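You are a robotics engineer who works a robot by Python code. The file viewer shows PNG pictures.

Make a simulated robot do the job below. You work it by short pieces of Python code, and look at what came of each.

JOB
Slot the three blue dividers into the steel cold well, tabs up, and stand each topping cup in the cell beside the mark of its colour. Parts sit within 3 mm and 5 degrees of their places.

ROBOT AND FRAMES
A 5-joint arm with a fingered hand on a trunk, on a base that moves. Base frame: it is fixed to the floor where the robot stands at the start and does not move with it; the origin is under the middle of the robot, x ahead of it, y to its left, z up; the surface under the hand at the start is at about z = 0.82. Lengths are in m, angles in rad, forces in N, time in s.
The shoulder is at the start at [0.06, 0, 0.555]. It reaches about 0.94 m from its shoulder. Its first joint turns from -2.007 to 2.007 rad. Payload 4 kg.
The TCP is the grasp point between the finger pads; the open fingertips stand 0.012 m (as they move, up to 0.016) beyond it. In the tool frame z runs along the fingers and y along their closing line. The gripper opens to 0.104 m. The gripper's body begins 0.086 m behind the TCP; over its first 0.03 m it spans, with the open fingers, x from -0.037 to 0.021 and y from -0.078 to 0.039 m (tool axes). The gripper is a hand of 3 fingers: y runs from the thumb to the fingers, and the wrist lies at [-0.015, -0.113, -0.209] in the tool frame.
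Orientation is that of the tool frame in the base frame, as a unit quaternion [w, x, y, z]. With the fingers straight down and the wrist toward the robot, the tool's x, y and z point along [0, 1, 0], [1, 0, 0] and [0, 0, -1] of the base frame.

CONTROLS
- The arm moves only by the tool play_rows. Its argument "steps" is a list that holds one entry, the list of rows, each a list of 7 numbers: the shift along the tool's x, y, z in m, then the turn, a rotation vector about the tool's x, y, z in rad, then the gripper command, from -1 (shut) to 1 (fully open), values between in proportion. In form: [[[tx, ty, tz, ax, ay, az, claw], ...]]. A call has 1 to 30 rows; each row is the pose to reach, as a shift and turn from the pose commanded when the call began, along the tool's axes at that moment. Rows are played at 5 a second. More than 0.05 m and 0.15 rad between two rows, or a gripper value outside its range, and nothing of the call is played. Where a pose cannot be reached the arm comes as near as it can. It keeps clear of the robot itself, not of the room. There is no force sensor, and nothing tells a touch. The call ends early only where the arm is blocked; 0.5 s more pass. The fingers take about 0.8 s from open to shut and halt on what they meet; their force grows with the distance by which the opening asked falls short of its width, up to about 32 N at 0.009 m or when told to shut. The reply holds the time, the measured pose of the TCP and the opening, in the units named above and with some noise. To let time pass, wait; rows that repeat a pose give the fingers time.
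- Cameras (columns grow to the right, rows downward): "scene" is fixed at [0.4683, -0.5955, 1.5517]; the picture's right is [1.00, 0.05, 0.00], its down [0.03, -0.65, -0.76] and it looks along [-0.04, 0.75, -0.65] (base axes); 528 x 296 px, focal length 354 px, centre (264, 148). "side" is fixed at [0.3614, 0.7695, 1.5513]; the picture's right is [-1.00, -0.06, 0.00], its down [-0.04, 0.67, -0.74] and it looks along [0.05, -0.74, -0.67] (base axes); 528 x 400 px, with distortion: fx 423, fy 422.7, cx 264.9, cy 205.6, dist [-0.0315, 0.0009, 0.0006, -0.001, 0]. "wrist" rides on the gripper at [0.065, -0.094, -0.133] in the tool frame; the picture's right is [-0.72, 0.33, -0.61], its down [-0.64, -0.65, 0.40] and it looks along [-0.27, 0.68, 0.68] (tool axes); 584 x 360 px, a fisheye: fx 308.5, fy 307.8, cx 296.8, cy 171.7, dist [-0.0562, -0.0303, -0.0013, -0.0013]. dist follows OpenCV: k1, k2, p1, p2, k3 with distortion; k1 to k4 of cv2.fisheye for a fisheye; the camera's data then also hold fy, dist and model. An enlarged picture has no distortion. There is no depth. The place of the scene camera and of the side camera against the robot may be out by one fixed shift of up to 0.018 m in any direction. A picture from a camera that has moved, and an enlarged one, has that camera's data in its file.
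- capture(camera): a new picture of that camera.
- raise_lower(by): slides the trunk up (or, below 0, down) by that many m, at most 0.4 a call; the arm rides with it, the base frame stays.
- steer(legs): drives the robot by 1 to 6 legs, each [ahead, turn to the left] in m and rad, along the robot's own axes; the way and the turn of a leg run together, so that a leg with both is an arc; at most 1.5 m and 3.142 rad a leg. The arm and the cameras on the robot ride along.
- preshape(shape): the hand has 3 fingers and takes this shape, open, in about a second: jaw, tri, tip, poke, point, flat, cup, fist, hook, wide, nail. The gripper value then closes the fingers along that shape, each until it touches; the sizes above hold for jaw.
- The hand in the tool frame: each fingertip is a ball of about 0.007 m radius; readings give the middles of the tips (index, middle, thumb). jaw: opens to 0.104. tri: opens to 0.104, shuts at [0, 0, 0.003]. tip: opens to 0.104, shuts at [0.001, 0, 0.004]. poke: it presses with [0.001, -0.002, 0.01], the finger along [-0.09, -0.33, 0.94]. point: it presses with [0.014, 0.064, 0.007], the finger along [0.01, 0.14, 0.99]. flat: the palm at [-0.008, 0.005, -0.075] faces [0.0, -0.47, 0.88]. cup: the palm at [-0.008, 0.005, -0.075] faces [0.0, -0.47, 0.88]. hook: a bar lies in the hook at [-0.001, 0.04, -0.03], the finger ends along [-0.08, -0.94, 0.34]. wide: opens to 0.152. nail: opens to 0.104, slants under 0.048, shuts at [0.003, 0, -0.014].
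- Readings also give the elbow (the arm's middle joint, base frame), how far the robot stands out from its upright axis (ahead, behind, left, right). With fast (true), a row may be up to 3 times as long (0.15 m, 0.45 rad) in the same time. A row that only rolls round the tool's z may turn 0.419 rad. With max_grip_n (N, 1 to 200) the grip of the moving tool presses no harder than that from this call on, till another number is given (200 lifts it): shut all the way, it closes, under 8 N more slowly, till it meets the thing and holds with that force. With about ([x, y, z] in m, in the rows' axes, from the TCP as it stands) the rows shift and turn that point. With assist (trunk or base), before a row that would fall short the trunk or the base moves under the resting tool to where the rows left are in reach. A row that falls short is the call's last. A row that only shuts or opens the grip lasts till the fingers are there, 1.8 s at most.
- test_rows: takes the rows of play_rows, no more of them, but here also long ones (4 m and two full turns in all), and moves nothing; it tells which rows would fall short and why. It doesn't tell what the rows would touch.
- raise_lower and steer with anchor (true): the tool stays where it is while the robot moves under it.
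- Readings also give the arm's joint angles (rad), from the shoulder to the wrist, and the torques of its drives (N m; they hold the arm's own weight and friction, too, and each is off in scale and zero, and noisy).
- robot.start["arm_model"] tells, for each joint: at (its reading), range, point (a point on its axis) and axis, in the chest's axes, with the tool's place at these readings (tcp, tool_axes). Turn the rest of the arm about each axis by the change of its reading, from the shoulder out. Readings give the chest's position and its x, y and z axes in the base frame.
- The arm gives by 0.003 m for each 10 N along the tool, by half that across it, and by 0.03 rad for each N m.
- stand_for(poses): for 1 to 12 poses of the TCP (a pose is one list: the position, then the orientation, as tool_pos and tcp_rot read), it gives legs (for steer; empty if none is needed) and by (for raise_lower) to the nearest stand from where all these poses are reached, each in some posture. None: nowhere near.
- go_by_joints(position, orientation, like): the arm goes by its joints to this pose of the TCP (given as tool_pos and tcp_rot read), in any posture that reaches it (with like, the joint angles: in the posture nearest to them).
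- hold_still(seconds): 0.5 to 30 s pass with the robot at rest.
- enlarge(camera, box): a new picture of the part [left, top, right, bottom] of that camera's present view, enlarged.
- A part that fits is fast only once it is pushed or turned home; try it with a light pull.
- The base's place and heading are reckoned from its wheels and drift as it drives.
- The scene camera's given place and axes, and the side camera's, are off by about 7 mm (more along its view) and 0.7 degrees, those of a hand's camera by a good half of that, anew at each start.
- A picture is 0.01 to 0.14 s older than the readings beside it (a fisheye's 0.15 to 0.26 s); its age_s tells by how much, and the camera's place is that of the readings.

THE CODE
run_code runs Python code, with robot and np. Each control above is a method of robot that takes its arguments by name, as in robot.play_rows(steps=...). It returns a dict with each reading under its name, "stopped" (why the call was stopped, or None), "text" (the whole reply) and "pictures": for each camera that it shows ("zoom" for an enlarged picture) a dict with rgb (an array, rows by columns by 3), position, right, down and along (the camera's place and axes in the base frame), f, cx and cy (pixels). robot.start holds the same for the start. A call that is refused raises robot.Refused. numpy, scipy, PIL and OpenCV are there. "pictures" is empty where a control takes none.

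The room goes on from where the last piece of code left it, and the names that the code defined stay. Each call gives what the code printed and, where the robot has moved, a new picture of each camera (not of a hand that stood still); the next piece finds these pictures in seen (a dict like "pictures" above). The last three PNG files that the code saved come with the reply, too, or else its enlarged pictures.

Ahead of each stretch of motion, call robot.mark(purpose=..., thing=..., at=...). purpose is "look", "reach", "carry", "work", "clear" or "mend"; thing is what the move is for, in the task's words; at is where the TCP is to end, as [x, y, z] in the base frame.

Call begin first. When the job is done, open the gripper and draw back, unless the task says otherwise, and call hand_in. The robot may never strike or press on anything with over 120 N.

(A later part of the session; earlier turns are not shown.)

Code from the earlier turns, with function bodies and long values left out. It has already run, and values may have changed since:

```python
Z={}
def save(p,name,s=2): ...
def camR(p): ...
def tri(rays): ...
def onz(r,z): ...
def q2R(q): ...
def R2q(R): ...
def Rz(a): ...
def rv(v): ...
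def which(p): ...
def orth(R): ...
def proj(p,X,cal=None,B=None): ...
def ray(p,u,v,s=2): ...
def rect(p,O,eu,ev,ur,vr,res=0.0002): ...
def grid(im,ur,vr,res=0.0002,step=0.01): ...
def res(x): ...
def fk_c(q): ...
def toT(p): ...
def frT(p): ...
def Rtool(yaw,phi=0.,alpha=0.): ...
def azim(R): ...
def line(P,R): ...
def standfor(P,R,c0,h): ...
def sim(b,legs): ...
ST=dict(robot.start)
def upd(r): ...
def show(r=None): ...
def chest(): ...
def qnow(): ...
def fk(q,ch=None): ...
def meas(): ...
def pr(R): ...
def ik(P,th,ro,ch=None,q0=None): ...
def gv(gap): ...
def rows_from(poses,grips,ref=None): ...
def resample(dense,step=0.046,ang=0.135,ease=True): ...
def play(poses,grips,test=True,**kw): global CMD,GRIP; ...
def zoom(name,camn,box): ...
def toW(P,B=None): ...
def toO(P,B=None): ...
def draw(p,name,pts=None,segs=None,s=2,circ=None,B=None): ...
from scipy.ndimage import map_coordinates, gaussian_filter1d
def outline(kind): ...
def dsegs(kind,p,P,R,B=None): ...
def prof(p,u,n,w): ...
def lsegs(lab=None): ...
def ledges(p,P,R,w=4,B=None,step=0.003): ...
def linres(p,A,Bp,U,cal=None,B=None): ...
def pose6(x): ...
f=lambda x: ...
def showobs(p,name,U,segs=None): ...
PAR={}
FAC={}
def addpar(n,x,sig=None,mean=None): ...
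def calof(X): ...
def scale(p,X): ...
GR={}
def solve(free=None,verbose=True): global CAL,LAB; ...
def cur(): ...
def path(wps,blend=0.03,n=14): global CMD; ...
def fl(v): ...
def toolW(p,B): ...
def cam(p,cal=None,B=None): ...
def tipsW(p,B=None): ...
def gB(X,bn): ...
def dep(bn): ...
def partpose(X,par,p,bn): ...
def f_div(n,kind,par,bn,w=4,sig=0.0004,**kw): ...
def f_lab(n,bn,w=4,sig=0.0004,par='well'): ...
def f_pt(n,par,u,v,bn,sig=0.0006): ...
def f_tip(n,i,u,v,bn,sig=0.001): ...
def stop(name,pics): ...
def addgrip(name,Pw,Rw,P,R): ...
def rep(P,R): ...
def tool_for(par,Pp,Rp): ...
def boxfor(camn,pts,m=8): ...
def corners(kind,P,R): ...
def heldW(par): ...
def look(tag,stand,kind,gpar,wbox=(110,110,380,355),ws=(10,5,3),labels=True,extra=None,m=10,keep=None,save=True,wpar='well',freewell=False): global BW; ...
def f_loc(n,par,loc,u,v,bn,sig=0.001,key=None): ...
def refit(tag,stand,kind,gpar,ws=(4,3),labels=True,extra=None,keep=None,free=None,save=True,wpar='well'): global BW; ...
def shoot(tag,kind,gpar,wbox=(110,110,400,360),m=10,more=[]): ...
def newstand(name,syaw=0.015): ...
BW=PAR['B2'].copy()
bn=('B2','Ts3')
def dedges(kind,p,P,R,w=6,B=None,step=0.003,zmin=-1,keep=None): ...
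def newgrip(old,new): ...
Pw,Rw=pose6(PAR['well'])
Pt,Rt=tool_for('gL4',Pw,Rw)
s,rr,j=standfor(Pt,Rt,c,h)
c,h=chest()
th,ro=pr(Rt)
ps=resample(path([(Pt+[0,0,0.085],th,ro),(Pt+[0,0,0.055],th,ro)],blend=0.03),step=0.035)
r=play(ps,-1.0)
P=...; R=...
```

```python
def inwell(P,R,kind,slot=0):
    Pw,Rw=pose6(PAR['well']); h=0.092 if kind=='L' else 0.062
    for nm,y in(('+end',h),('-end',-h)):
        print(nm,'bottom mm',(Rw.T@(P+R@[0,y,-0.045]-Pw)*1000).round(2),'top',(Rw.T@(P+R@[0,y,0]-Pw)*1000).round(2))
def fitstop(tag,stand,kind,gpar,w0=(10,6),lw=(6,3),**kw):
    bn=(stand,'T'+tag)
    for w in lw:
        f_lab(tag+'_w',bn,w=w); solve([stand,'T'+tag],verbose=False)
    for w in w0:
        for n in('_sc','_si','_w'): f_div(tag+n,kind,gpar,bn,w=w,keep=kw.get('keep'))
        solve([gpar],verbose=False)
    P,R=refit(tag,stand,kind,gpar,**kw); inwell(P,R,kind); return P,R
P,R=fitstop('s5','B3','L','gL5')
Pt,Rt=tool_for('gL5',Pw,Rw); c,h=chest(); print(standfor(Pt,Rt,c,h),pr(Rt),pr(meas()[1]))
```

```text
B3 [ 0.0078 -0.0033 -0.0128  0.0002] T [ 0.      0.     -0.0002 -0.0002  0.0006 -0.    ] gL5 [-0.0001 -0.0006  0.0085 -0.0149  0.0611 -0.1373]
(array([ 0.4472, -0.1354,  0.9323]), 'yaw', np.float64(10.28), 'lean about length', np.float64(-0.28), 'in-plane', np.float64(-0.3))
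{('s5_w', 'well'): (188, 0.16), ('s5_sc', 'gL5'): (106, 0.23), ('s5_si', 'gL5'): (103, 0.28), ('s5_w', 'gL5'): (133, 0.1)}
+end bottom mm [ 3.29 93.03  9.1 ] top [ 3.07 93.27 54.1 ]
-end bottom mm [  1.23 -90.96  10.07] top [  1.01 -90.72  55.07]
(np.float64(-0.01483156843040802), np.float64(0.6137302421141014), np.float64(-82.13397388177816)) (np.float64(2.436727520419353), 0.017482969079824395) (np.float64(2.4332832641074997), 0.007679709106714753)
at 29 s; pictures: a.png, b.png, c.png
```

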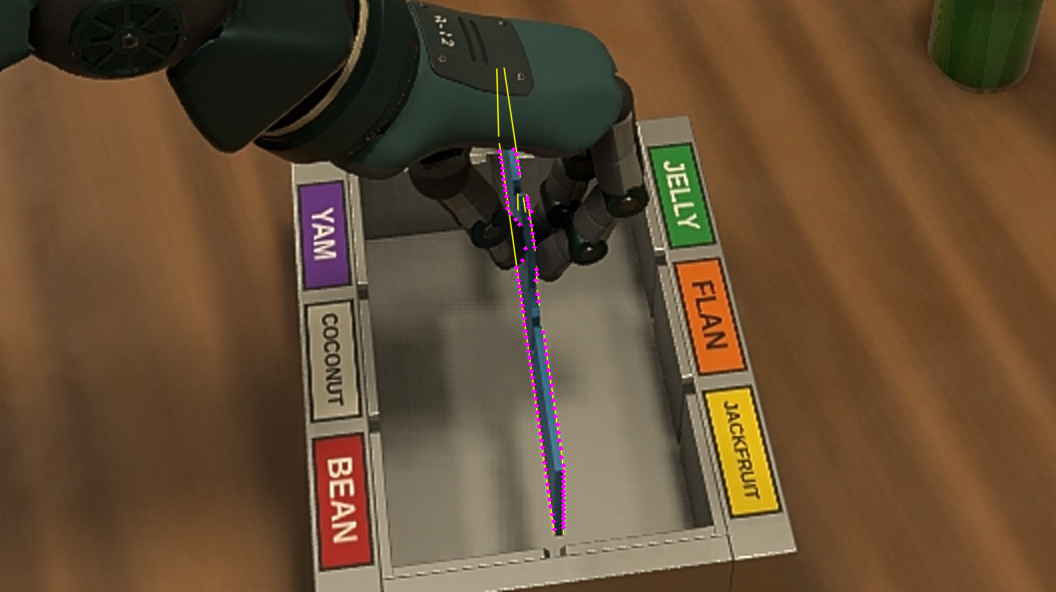

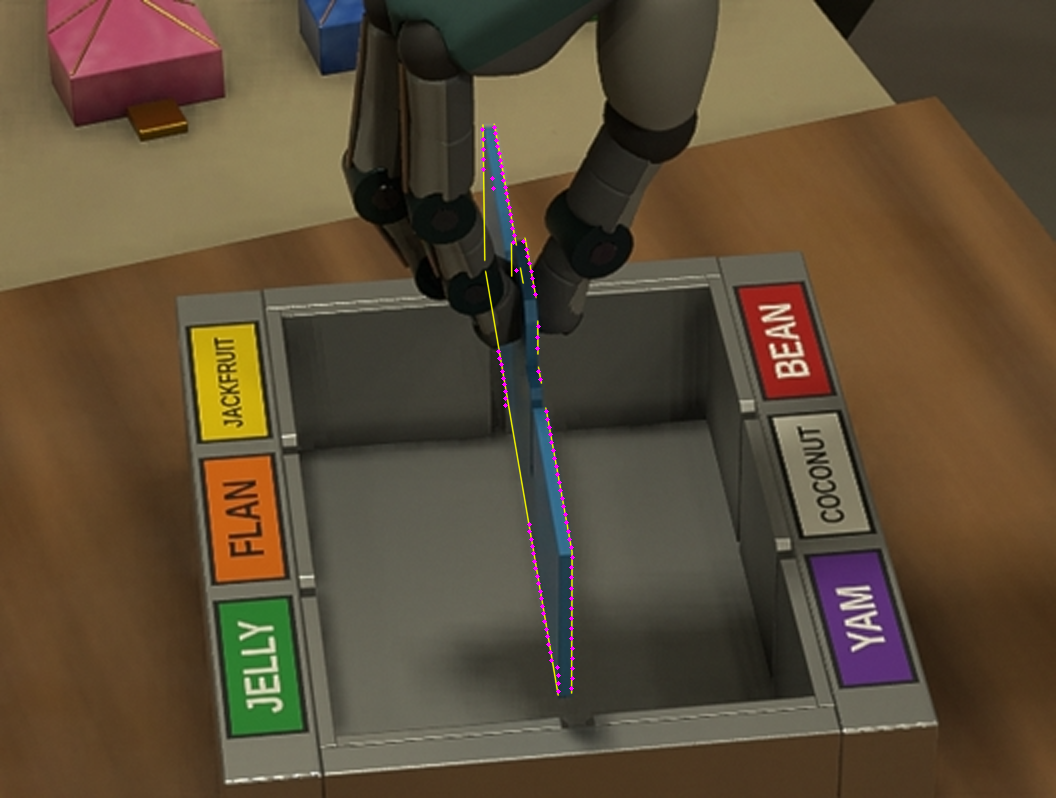

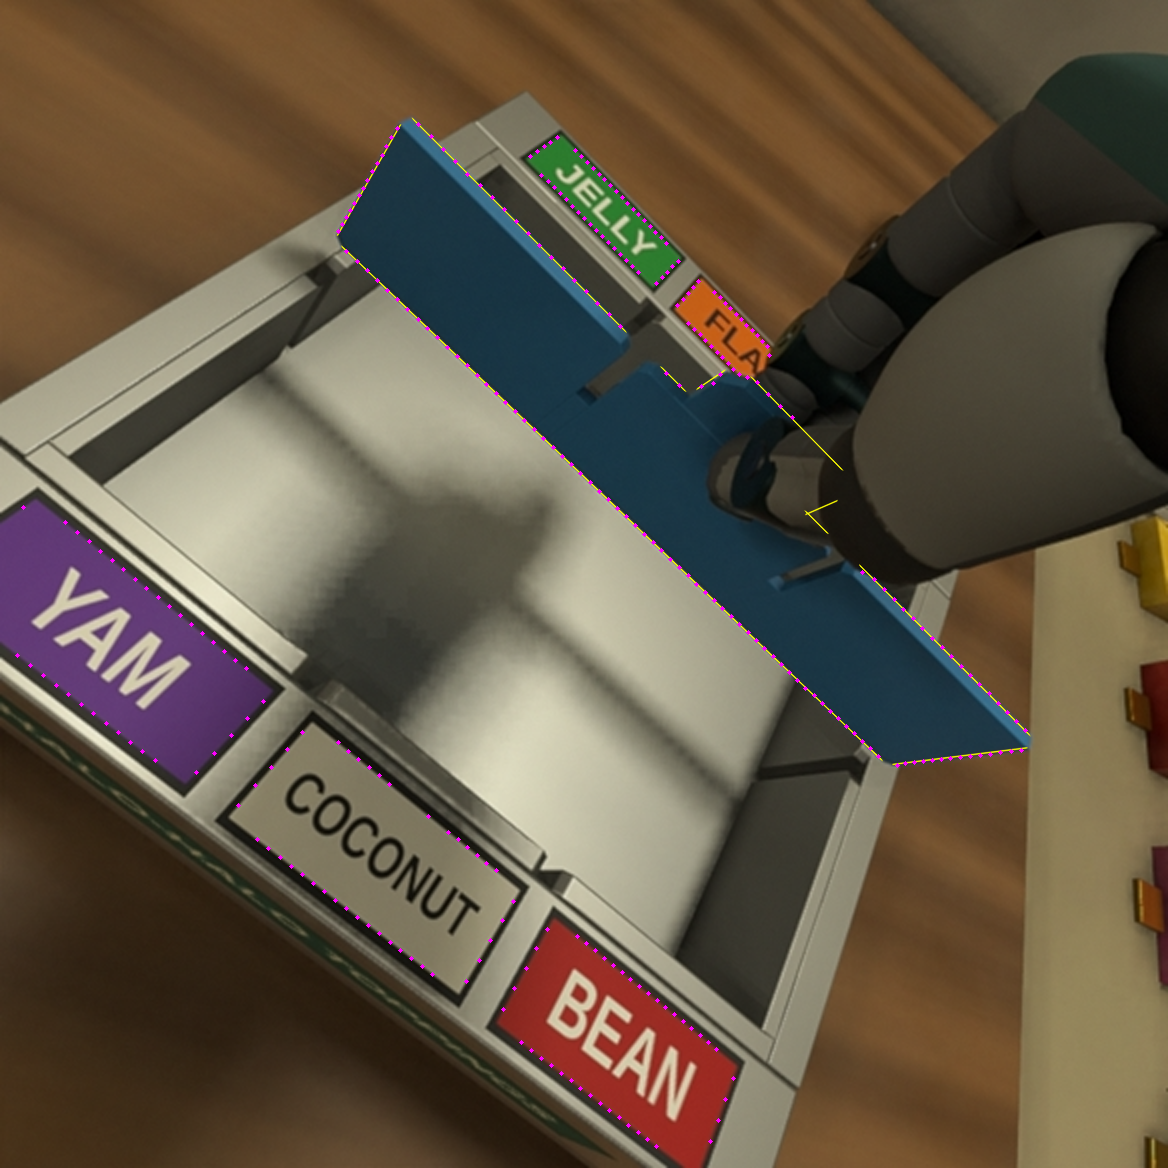

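```python
def rel(ds,dth=0.,dro=0.,step=0.012,blend=0.004):
    P,th,ro,q=cur(); return resample(path([(P+Rz(-BW[2])@np.array(d),th+dth,ro+dro) for d in ds],blend=blend),step=step)
ps=rel([Rw@[-0.00225,-0.001,-0.004],Rw@[-0.00225,-0.001,-0.008]],step=0.004,blend=0.002)
r=play(ps,-1.0); print(ST['fingertips'])
newgrip('gL5','gL6'); shoot('s6','L','gL6'); P,R=fitstop('s6','B3','L','gL6')
```

```text
t 30.0 rows 4 stopped None pos [ 0.4387 -0.1272  0.933 ] err mm [-0.6982 -0.0663  0.1   ] rot err [ 0.0002 -0.0001 -0.0005] gap 0.0
[[0.0058, 0.0061, 0.0042], [-0.0109, 0.0057, 0.004], [0.0005, -0.0066, 0.003]]
B3 [ 0.0078 -0.0033 -0.0128  0.0003] T [-0.0003  0.0005 -0.0008 -0.0039 -0.0002  0.    ] gL6 [ 0.0009 -0.0017  0.008  -0.0095  0.0705 -0.0245]
(array([ 0.4437, -0.1352,  0.9254]), 'yaw', np.float64(16.77), 'lean about length', np.float64(0.05), 'in-plane', np.float64(-0.24))
{('s6_w', 'well'): (191, 0.15), ('s6_sc', 'gL6'): (101, 0.64), ('s6_si', 'gL6'): (100, 0.34), ('s6_w', 'gL6'): (129, 0.31)}
+end bottom mm [-10.85  93.41   2.34] top [-10.83  93.6   47.34]
-end bottom mm [  7.92 -89.63   3.1 ] top [  7.93 -89.44  48.1 ]
at 30 s; pictures: scene, wrist, side, a.png, b.png, c.png
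```

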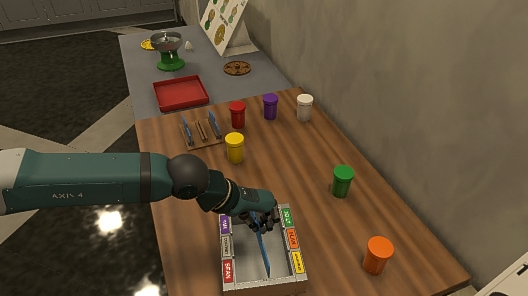

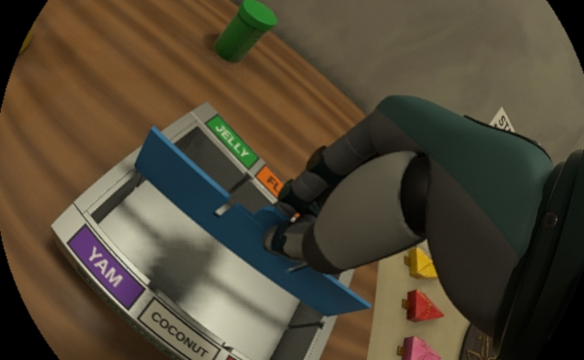

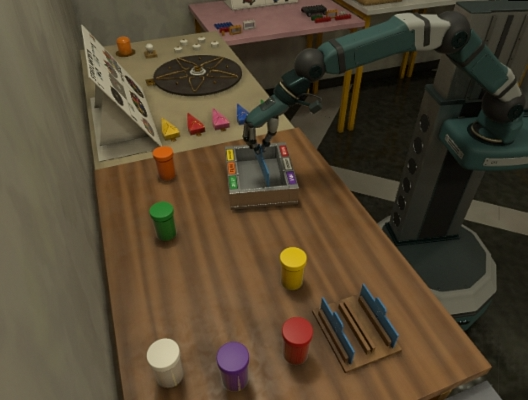

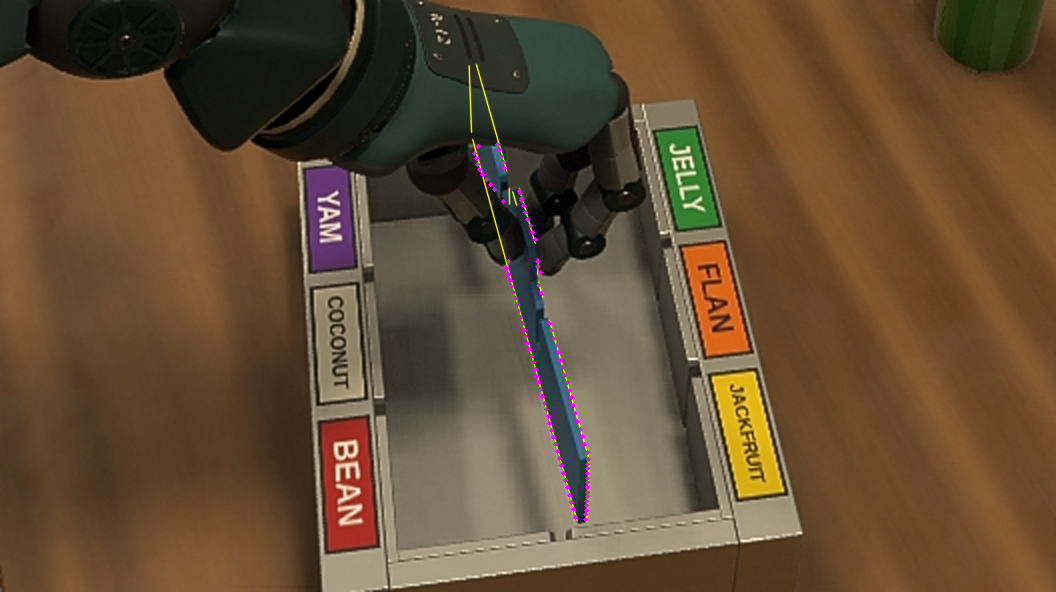

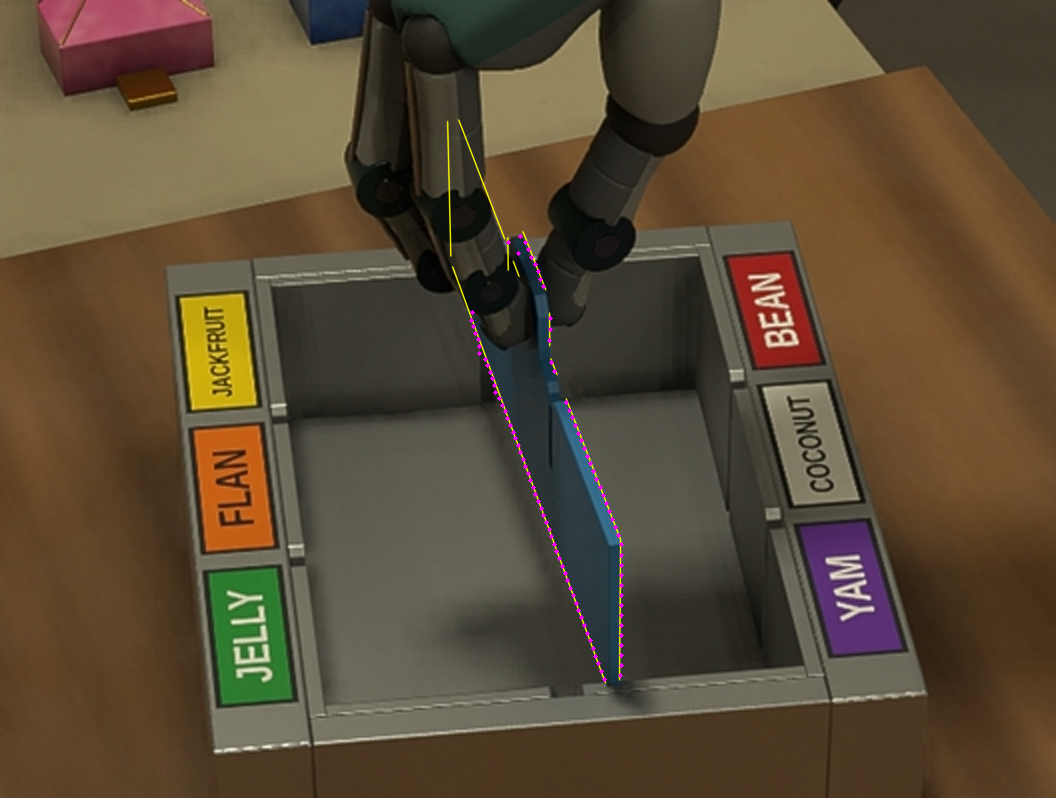

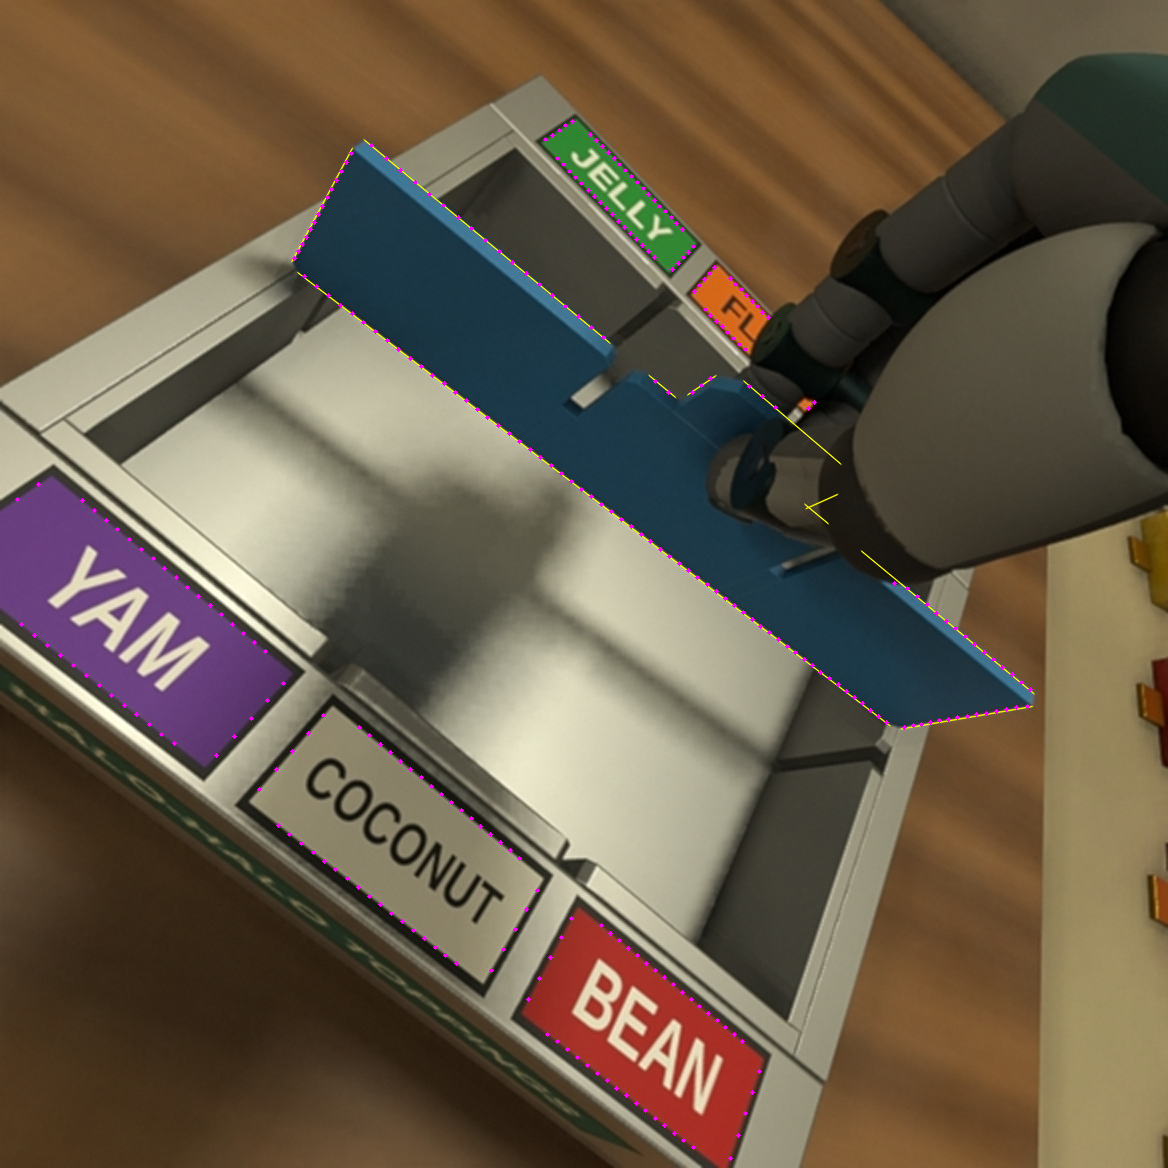

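```python
NQ=[0]
def quick(kind,gpar,stand,w=(14,6,3)):
    "in-hand pose from the wrist picture alone (temporary factors)"
    NQ[0]+=1; n='q%d_w'%NQ[0]; zoom(n,'wrist',(110,110,400,360)); stop('Tq',[n]); newgrip(gpar,'gq')
    for ww in w:
        f_div(n,kind,'gq',(stand,'Tq'),w=ww); solve(['gq'],verbose=False)
    e=np.median(np.abs(FAC[(n,'gq')][0](PAR))); FAC.pop((n,'gq')); Z.pop(n)
    print(ST['t'],'pos',(PAR['gq'][:3]*1000).round(1),'inplane,lean,yaw',np.degrees(PAR['gq'][3:]).round(2),'fit',round(e,2),(np.array(ST['fingertips'])*1000).round(1).tolist())
    return PAR['gq'].copy()
quick('L','gL6','B3')
P,th,ro,q=cur(); CMD=fk(q)
r=play([CMD],[-1.0],test=False,max_grip_n=6); quick('L','gL6','B3')
for i in range(3):
    upd(robot.hold_still(seconds=0.8)); quick('L','gq','B3')
```

```text
30.0 pos [ 0.8 -1.4  8.3] inplane,lean,yaw [-0.52  3.99 -1.35] fit 0.03 [[5.8, 6.1, 4.2], [-10.9, 5.7, 4.0], [0.5, -6.6, 3.0]]
t 30.7 rows 1 stopped None pos [ 0.4388 -0.1272  0.933 ] err mm [0.1 0.  0. ] rot err [ 0.0001 -0.0001 -0.0006] gap 0.0
30.7 pos [ 0.7 -1.4  8.3] inplane,lean,yaw [ 0.31  4.03 -2.04] fit 0.04 [[5.8, 6.1, 4.2], [-10.9, 5.7, 4.0], [-0.1, -6.9, 3.3]]
31.5 pos [ 0.8 -1.6  8.2] inplane,lean,yaw [ 0.08  3.48 -0.82] fit 0.03 [[5.0, 7.0, 4.1], [-10.2, 6.9, 4.0], [-0.1, -6.9, 3.3]]
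32.3 pos [ 0.6 -1.6  8.6] inplane,lean,yaw [-0.91  3.37 -1.12] fit 0.04 [[5.0, 7.0, 4.1], [-10.2, 6.9, 4.0], [-0.1, -6.9, 3.3]]
33.1 pos [ 0.7 -1.5  8.4] inplane,lean,yaw [-1.03  3.99 -1.4 ] fit 0.04 [[5.0, 7.0, 4.1], [-10.2, 6.9, 4.0], [-0.1, -6.9, 3.3]]
at 33 s; pictures: scene, wrist, side, 087_zoom.png, 089_zoom.png, 091_zoom.png
```

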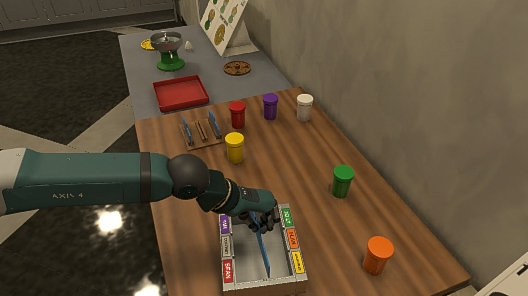

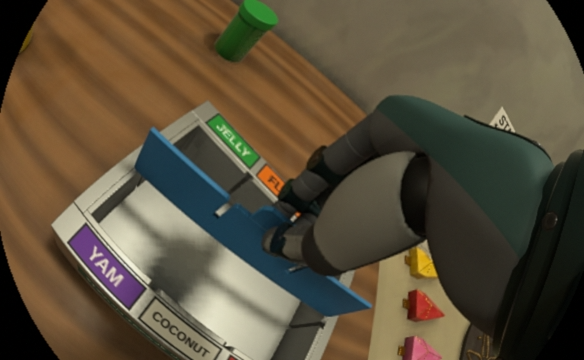

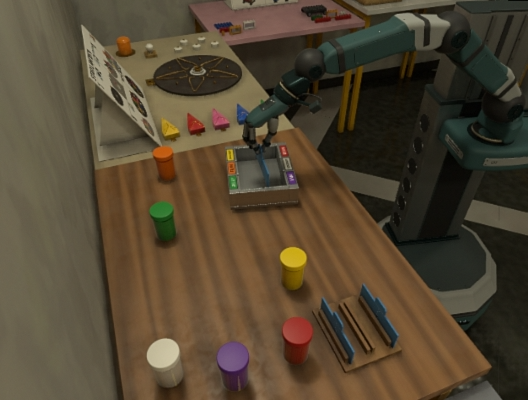

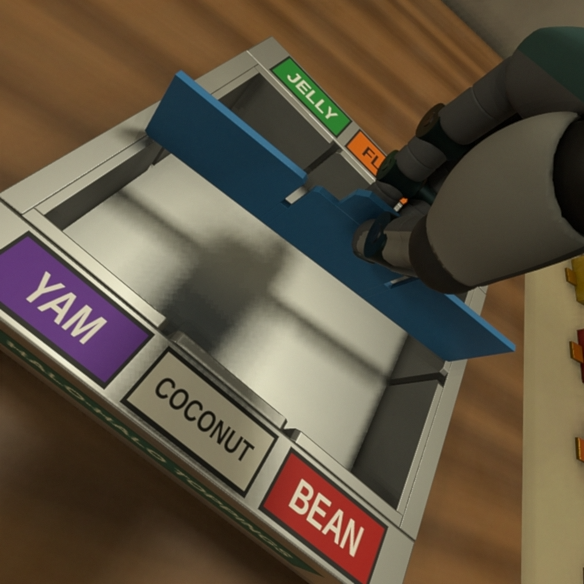

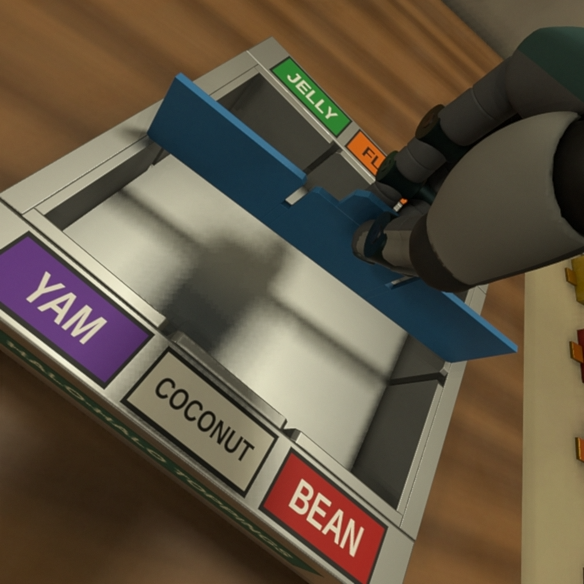

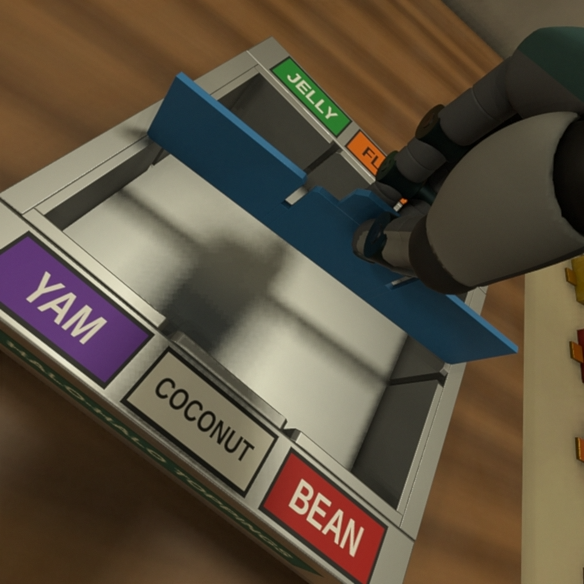

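```python
newgrip('gq','gL7'); PAR['gL7'][3:]=np.radians([-0.7,3.7,-1.25])
Pt,Rt=tool_for('gL7',Pw,Rw); c,h=chest(); s,rr,j=standfor(Pt,Rt,c,h); print(s,rr,j,pr(Rt))
robot.mark(purpose='mend',thing='long blue divider',at=fl(Pt))
r=play(rel([[0,0,0.010]],step=0.01),-1.0)
r=upd(robot.steer(legs=[[float(s),0.0]])); show(r)
c,h=chest(); print(standfor(Pt,Rt,c,h)); quick('L','gq','B3')
th,ro=pr(Rt)
robot.mark(purpose='carry',thing='long blue divider',at=fl(Pt))
ps=resample(path([(Pt+[0,0,0.058],th,ro),(Pt+[0,0,0.050],th,ro)],blend=0.006),step=0.025)
r=play(ps,-1.0)
newstand('B4'); newgrip('gq','gL8'); shoot('s8','L','gL8'); P,R=fitstop('s8','B4','L','gL8',lw=(8,5,3)); print(ST['fingertips'])
```

```text
0.06875552867418178 0.6055885943508975 -88.70253931454958 (np.float64(2.4339200511600834), 0.01863569852436925)
t 33.9 rows 2 stopped None pos [ 0.4382 -0.1273  0.9419] err mm [-0.6 -0.1 -1.1] rot err [ 0.0034 -0.0023 -0.0022] gap 0.0
stopped None; t 35.1; tool_pos [0.4236, -0.0605, 0.9433]; tcp_rot [0.016, 0.58, 0.814, 0.027]; finger_gap 0.0; joint angles [1.452, 0.735, 0.0, 1.044, 0.0, 0.654, 0.009]; robot x, y, heading [-0.2505, -0.3764, 1.786]; chest position [-0.2538, -0.3785, 0.9527]; stands out [0.286, 0.286, 0.326, 0.777]; 
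(np.float64(-0.0013520605333334048), np.float64(0.6062450440351841), np.float64(-88.54965292762816))
35.1 pos [ 1.2 -1.9  8.3] inplane,lean,yaw [-0.91  3.14 -0.74] fit 0.07 [[6.0, 5.9, 3.5], [-10.2, 6.9, 4.0], [-0.3, -7.8, 3.4]]
t 36.3 rows 4 stopped None pos [ 0.4409 -0.1288  0.9352] err mm [ 0.3905 -0.0742 -0.7153] rot err [ 0.0019  0.0022 -0.0009] gap 0.0
B4 [ 0.0076 -0.003  -0.0104 -0.0002] T [-0.     -0.      0.0002 -0.0024  0.0013  0.    ] gL8 [ 0.0011 -0.0019  0.0084 -0.0131  0.0549 -0.0132]
(array([ 0.4453, -0.1365,  0.9267]), 'yaw', np.float64(11.44), 'lean about length', np.float64(-0.64), 'in-plane', np.float64(-0.0))
{('s8_w', 'well'): (195, 0.12), ('s8_sc', 'gL8'): (109, 0.19), ('s8_si', 'gL8'): (107, 0.1), ('s8_w', 'gL8'): (131, 0.07)}
+end bottom mm [-0.43 92.5   4.04] top [-0.94 92.5  49.04]
-end bottom mm [  1.25 -91.49   4.06] top [  0.74 -91.49  49.05]
[[0.006, 0.0059, 0.0035], [-0.0102, 0.0069, 0.004], [-0.0003, -0.0078, 0.0034]]
at 36 s; pictures: scene, wrist, side, a.png, b.png, c.png
```

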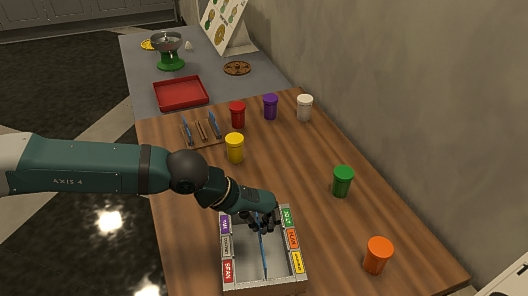

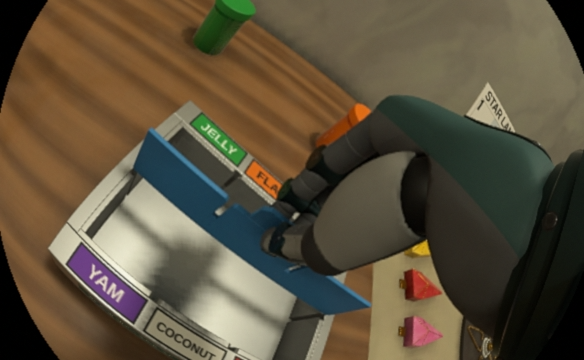

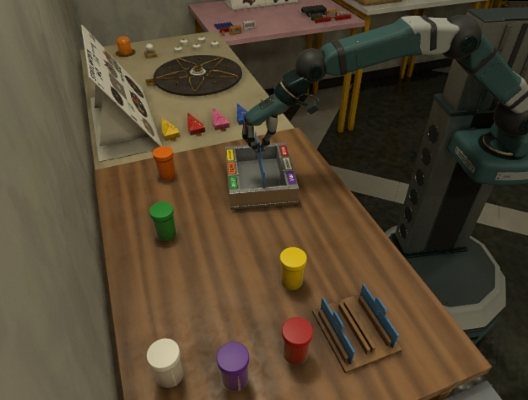

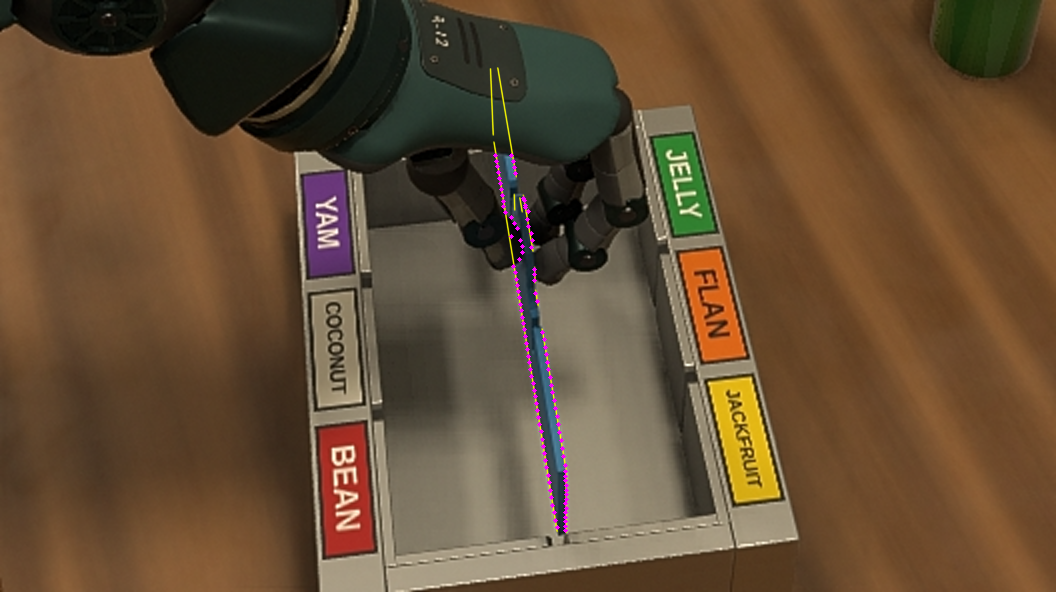

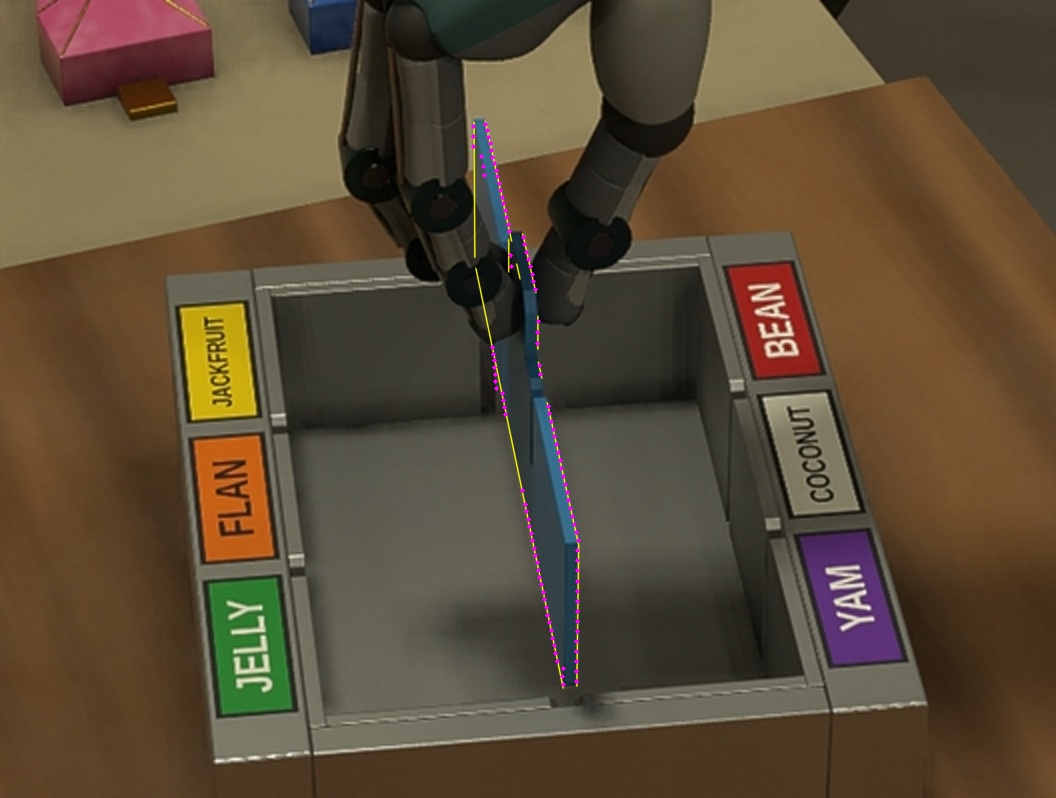

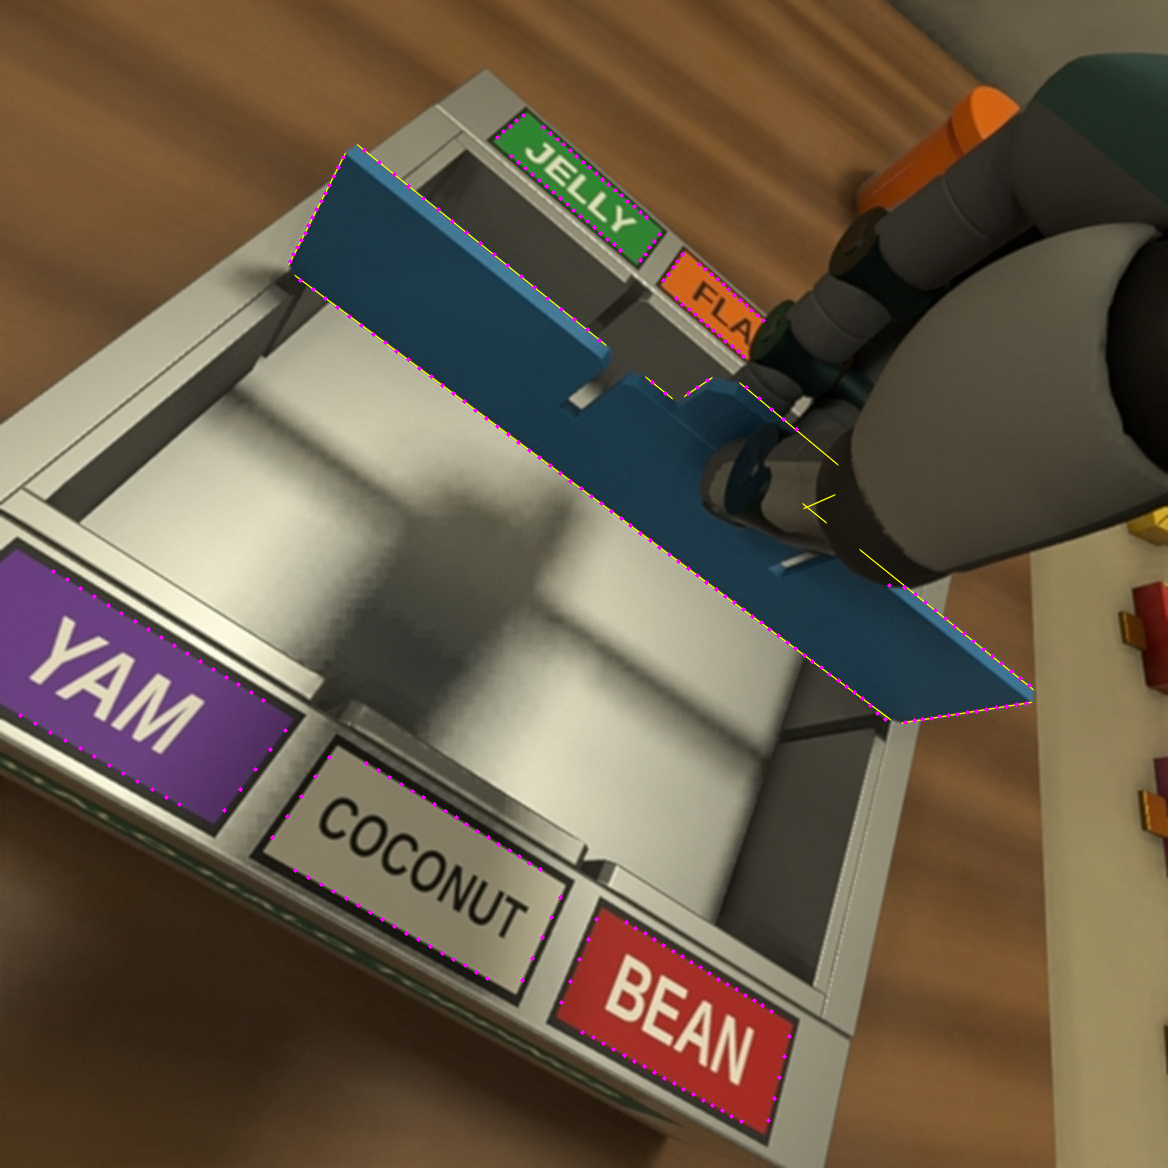

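```python
ps=rel([Rw@[-0.0003,-0.0005,-0.003],Rw@[-0.0003,-0.0005,-0.014]],step=0.005,blend=0.001)
r=play(ps,-1.0)
newgrip('gL8','gL9'); shoot('s9','L','gL9'); P,R=fitstop('s9','B4','L','gL9',keep=lambda X:X[2]>-0.03 or abs(X[1])<0.08); print(ST['fingertips'])
```

```text
t 37.5 rows 4 stopped None pos [ 0.4398 -0.1302  0.9199] err mm [-0.9057 -0.8503 -1.3   ] rot err [ 0.0001 -0.0001  0.0021] gap 0.0001
B4 [ 0.0076 -0.003  -0.0104 -0.0002] T [-0.0013  0.0001 -0.0014 -0.0032 -0.0002  0.0003] gL9 [ 0.0014 -0.0019  0.0083  0.0037  0.0685 -0.0213]
(array([ 0.4455, -0.1383,  0.9133]), 'yaw', np.float64(10.97), 'lean about length', np.float64(0.11), 'in-plane', np.float64(0.94))
{('s9_w', 'well'): (168, 0.14), ('s9_sc', 'gL9'): (97, 0.3), ('s9_si', 'gL9'): (97, 0.32), ('s9_w', 'gL9'): (116, 0.11)}
+end bottom mm [-0.37 91.41 -7.84] top [-0.28 90.68 37.15]
-end bottom mm [ -0.2  -92.56 -10.85] top [ -0.11 -93.3   34.15]
[[0.006, 0.0059, 0.0035], [-0.0102, 0.0069, 0.004], [0.0007, -0.0071, 0.0027]]
at 38 s; pictures: scene, wrist, side, a.png, b.png, c.png
```

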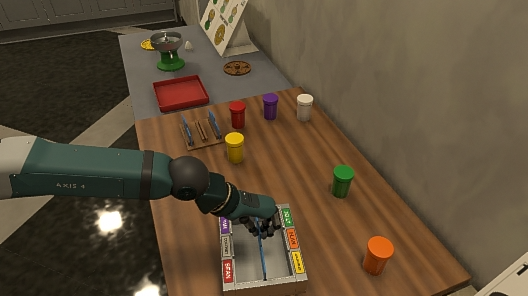

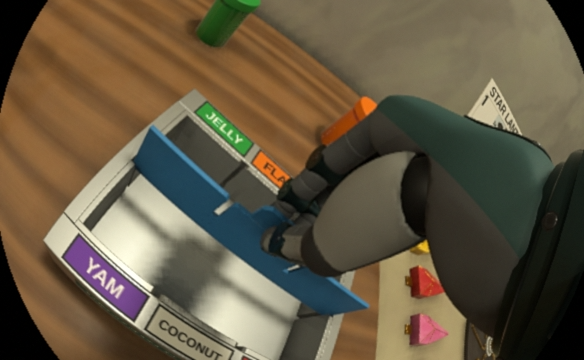

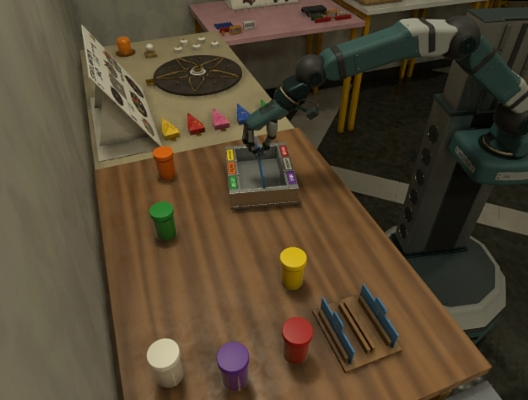

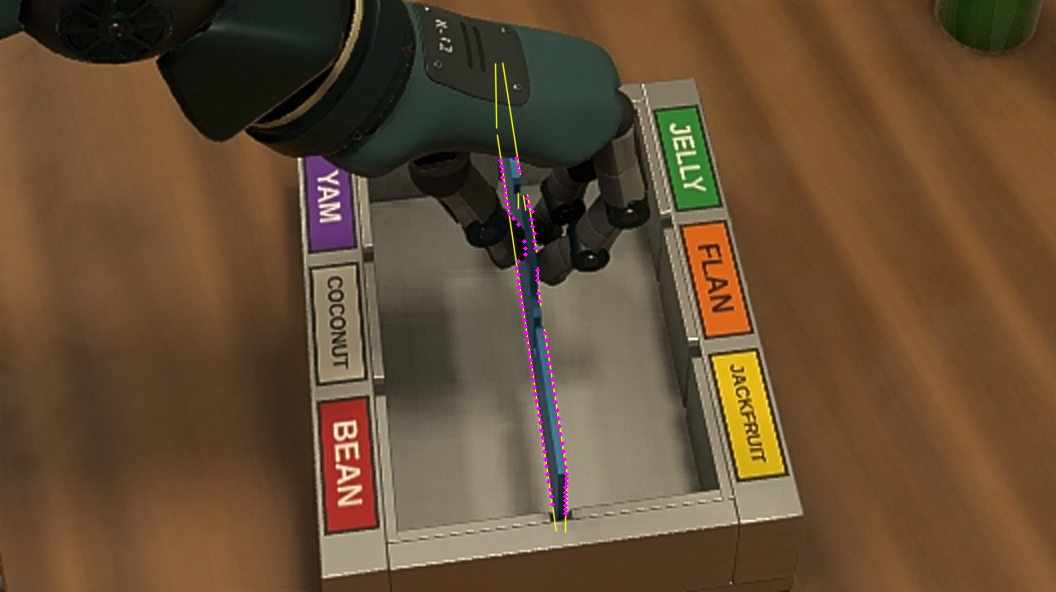

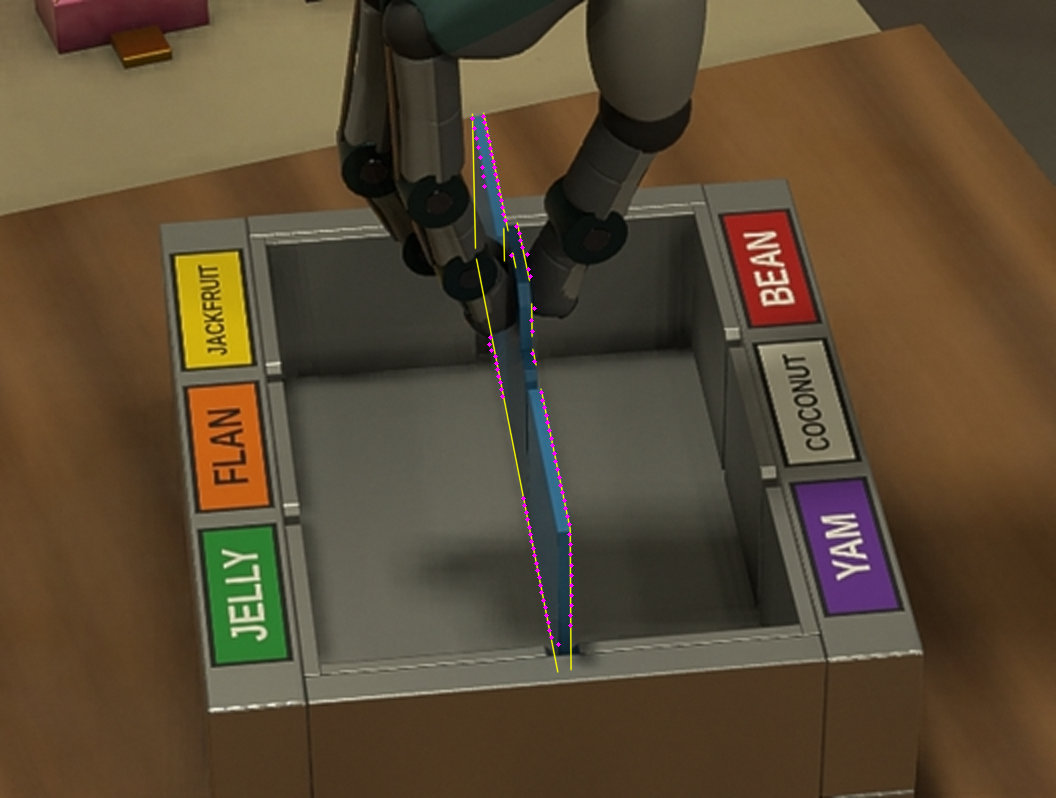

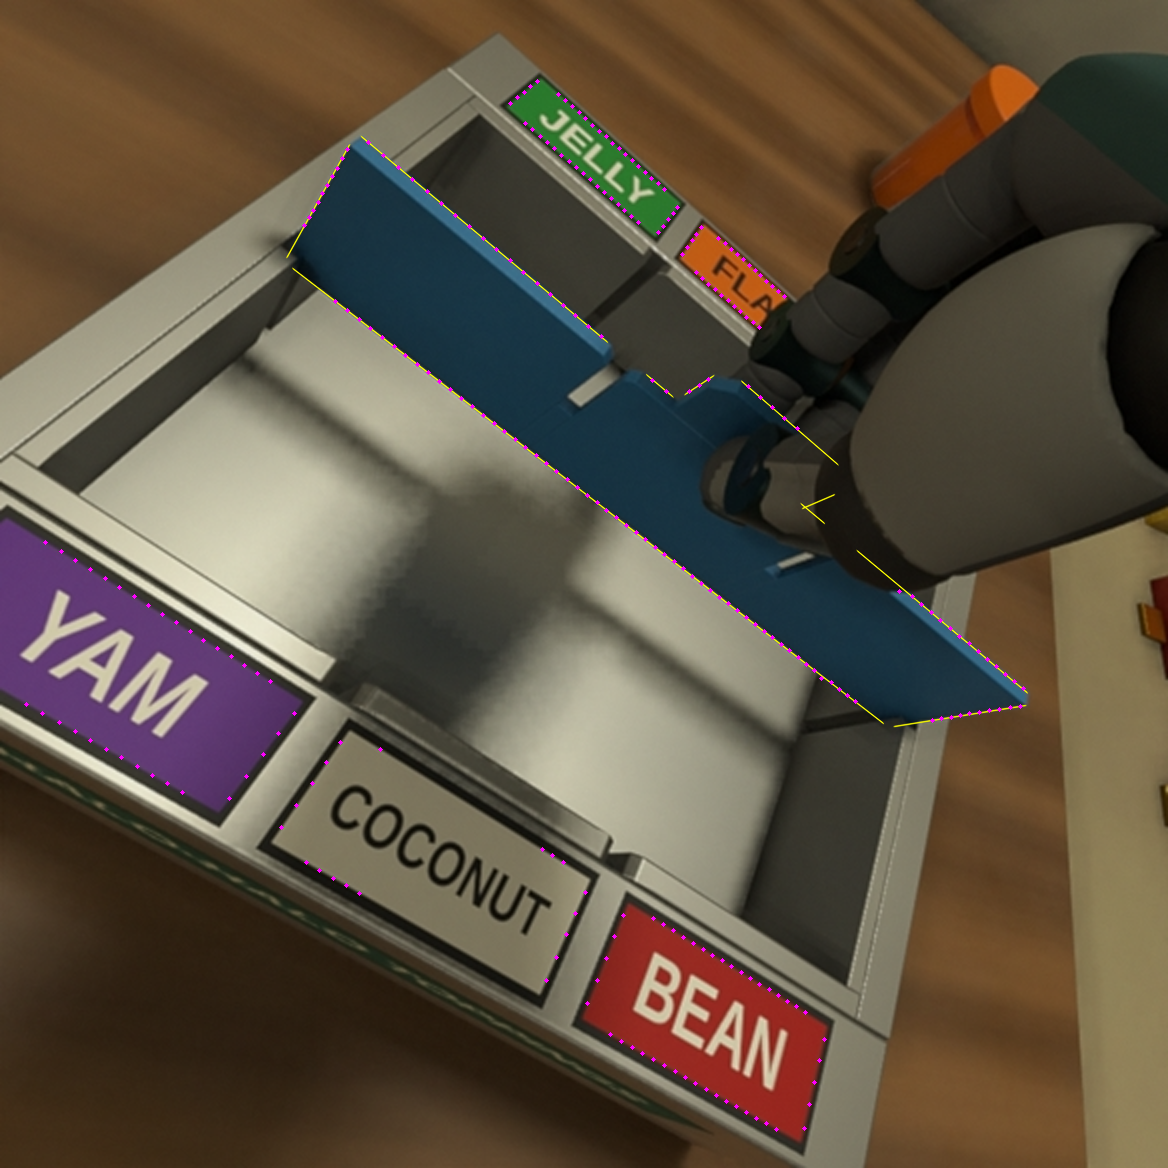

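```python
ps=rel([Rw@[0.0002,0.0008,-0.010],Rw@[0.0002,0.0010,-0.0368]],step=0.007,blend=0.002)
robot.mark(purpose='work',thing='long blue divider',at=fl(ps[-1][0]))
r=play(ps,-1.0); print(r['joint torques'])
newgrip('gL9','gL10'); shoot('s10','L','gL10'); P,R=fitstop('s10','B4','L','gL10',keep=lambda X:X[2]>-0.001,w0=(5,),lw=(5,3)); print(ST['fingertips'])
```

```text
t 39.1 rows 7 stopped None pos [ 0.4395 -0.1294  0.8868] err mm [-0.296  -0.2201  3.7   ] rot err [-0.0008 -0.0044  0.0015] gap 0.0004
[0.11, -19.27, -0.64, -6.9, 0.08, -0.41, -0.04]
B4 [ 0.0076 -0.003  -0.0104 -0.0001] T [-0.0014  0.0001 -0.0019 -0.0004  0.0006  0.0004] gL10 [ 0.001  -0.0013  0.009   0.0003  0.0625 -0.0257]
(array([ 0.4456, -0.138 ,  0.8789]), 'yaw', np.float64(10.74), 'lean about length', np.float64(-0.23), 'in-plane', np.float64(0.72))
{('s10_w', 'well'): (172, 0.12), ('s10_sc', 'gL10'): (35, 0.35), ('s10_si', 'gL10'): (49, 0.07), ('s10_w', 'gL10'): (42, 0.08)}
+end bottom mm [  0.44  91.57 -42.57] top [ 0.26 91.    2.43]
-end bottom mm [ -0.11 -92.41 -44.89] top [ -0.29 -92.98   0.1 ]
[[0.006, 0.0059, 0.0035], [-0.0101, 0.0058, 0.0037], [0.0007, -0.0071, 0.0027]]
at 39 s; pictures: scene, wrist, side, a.png, b.png, c.png
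```

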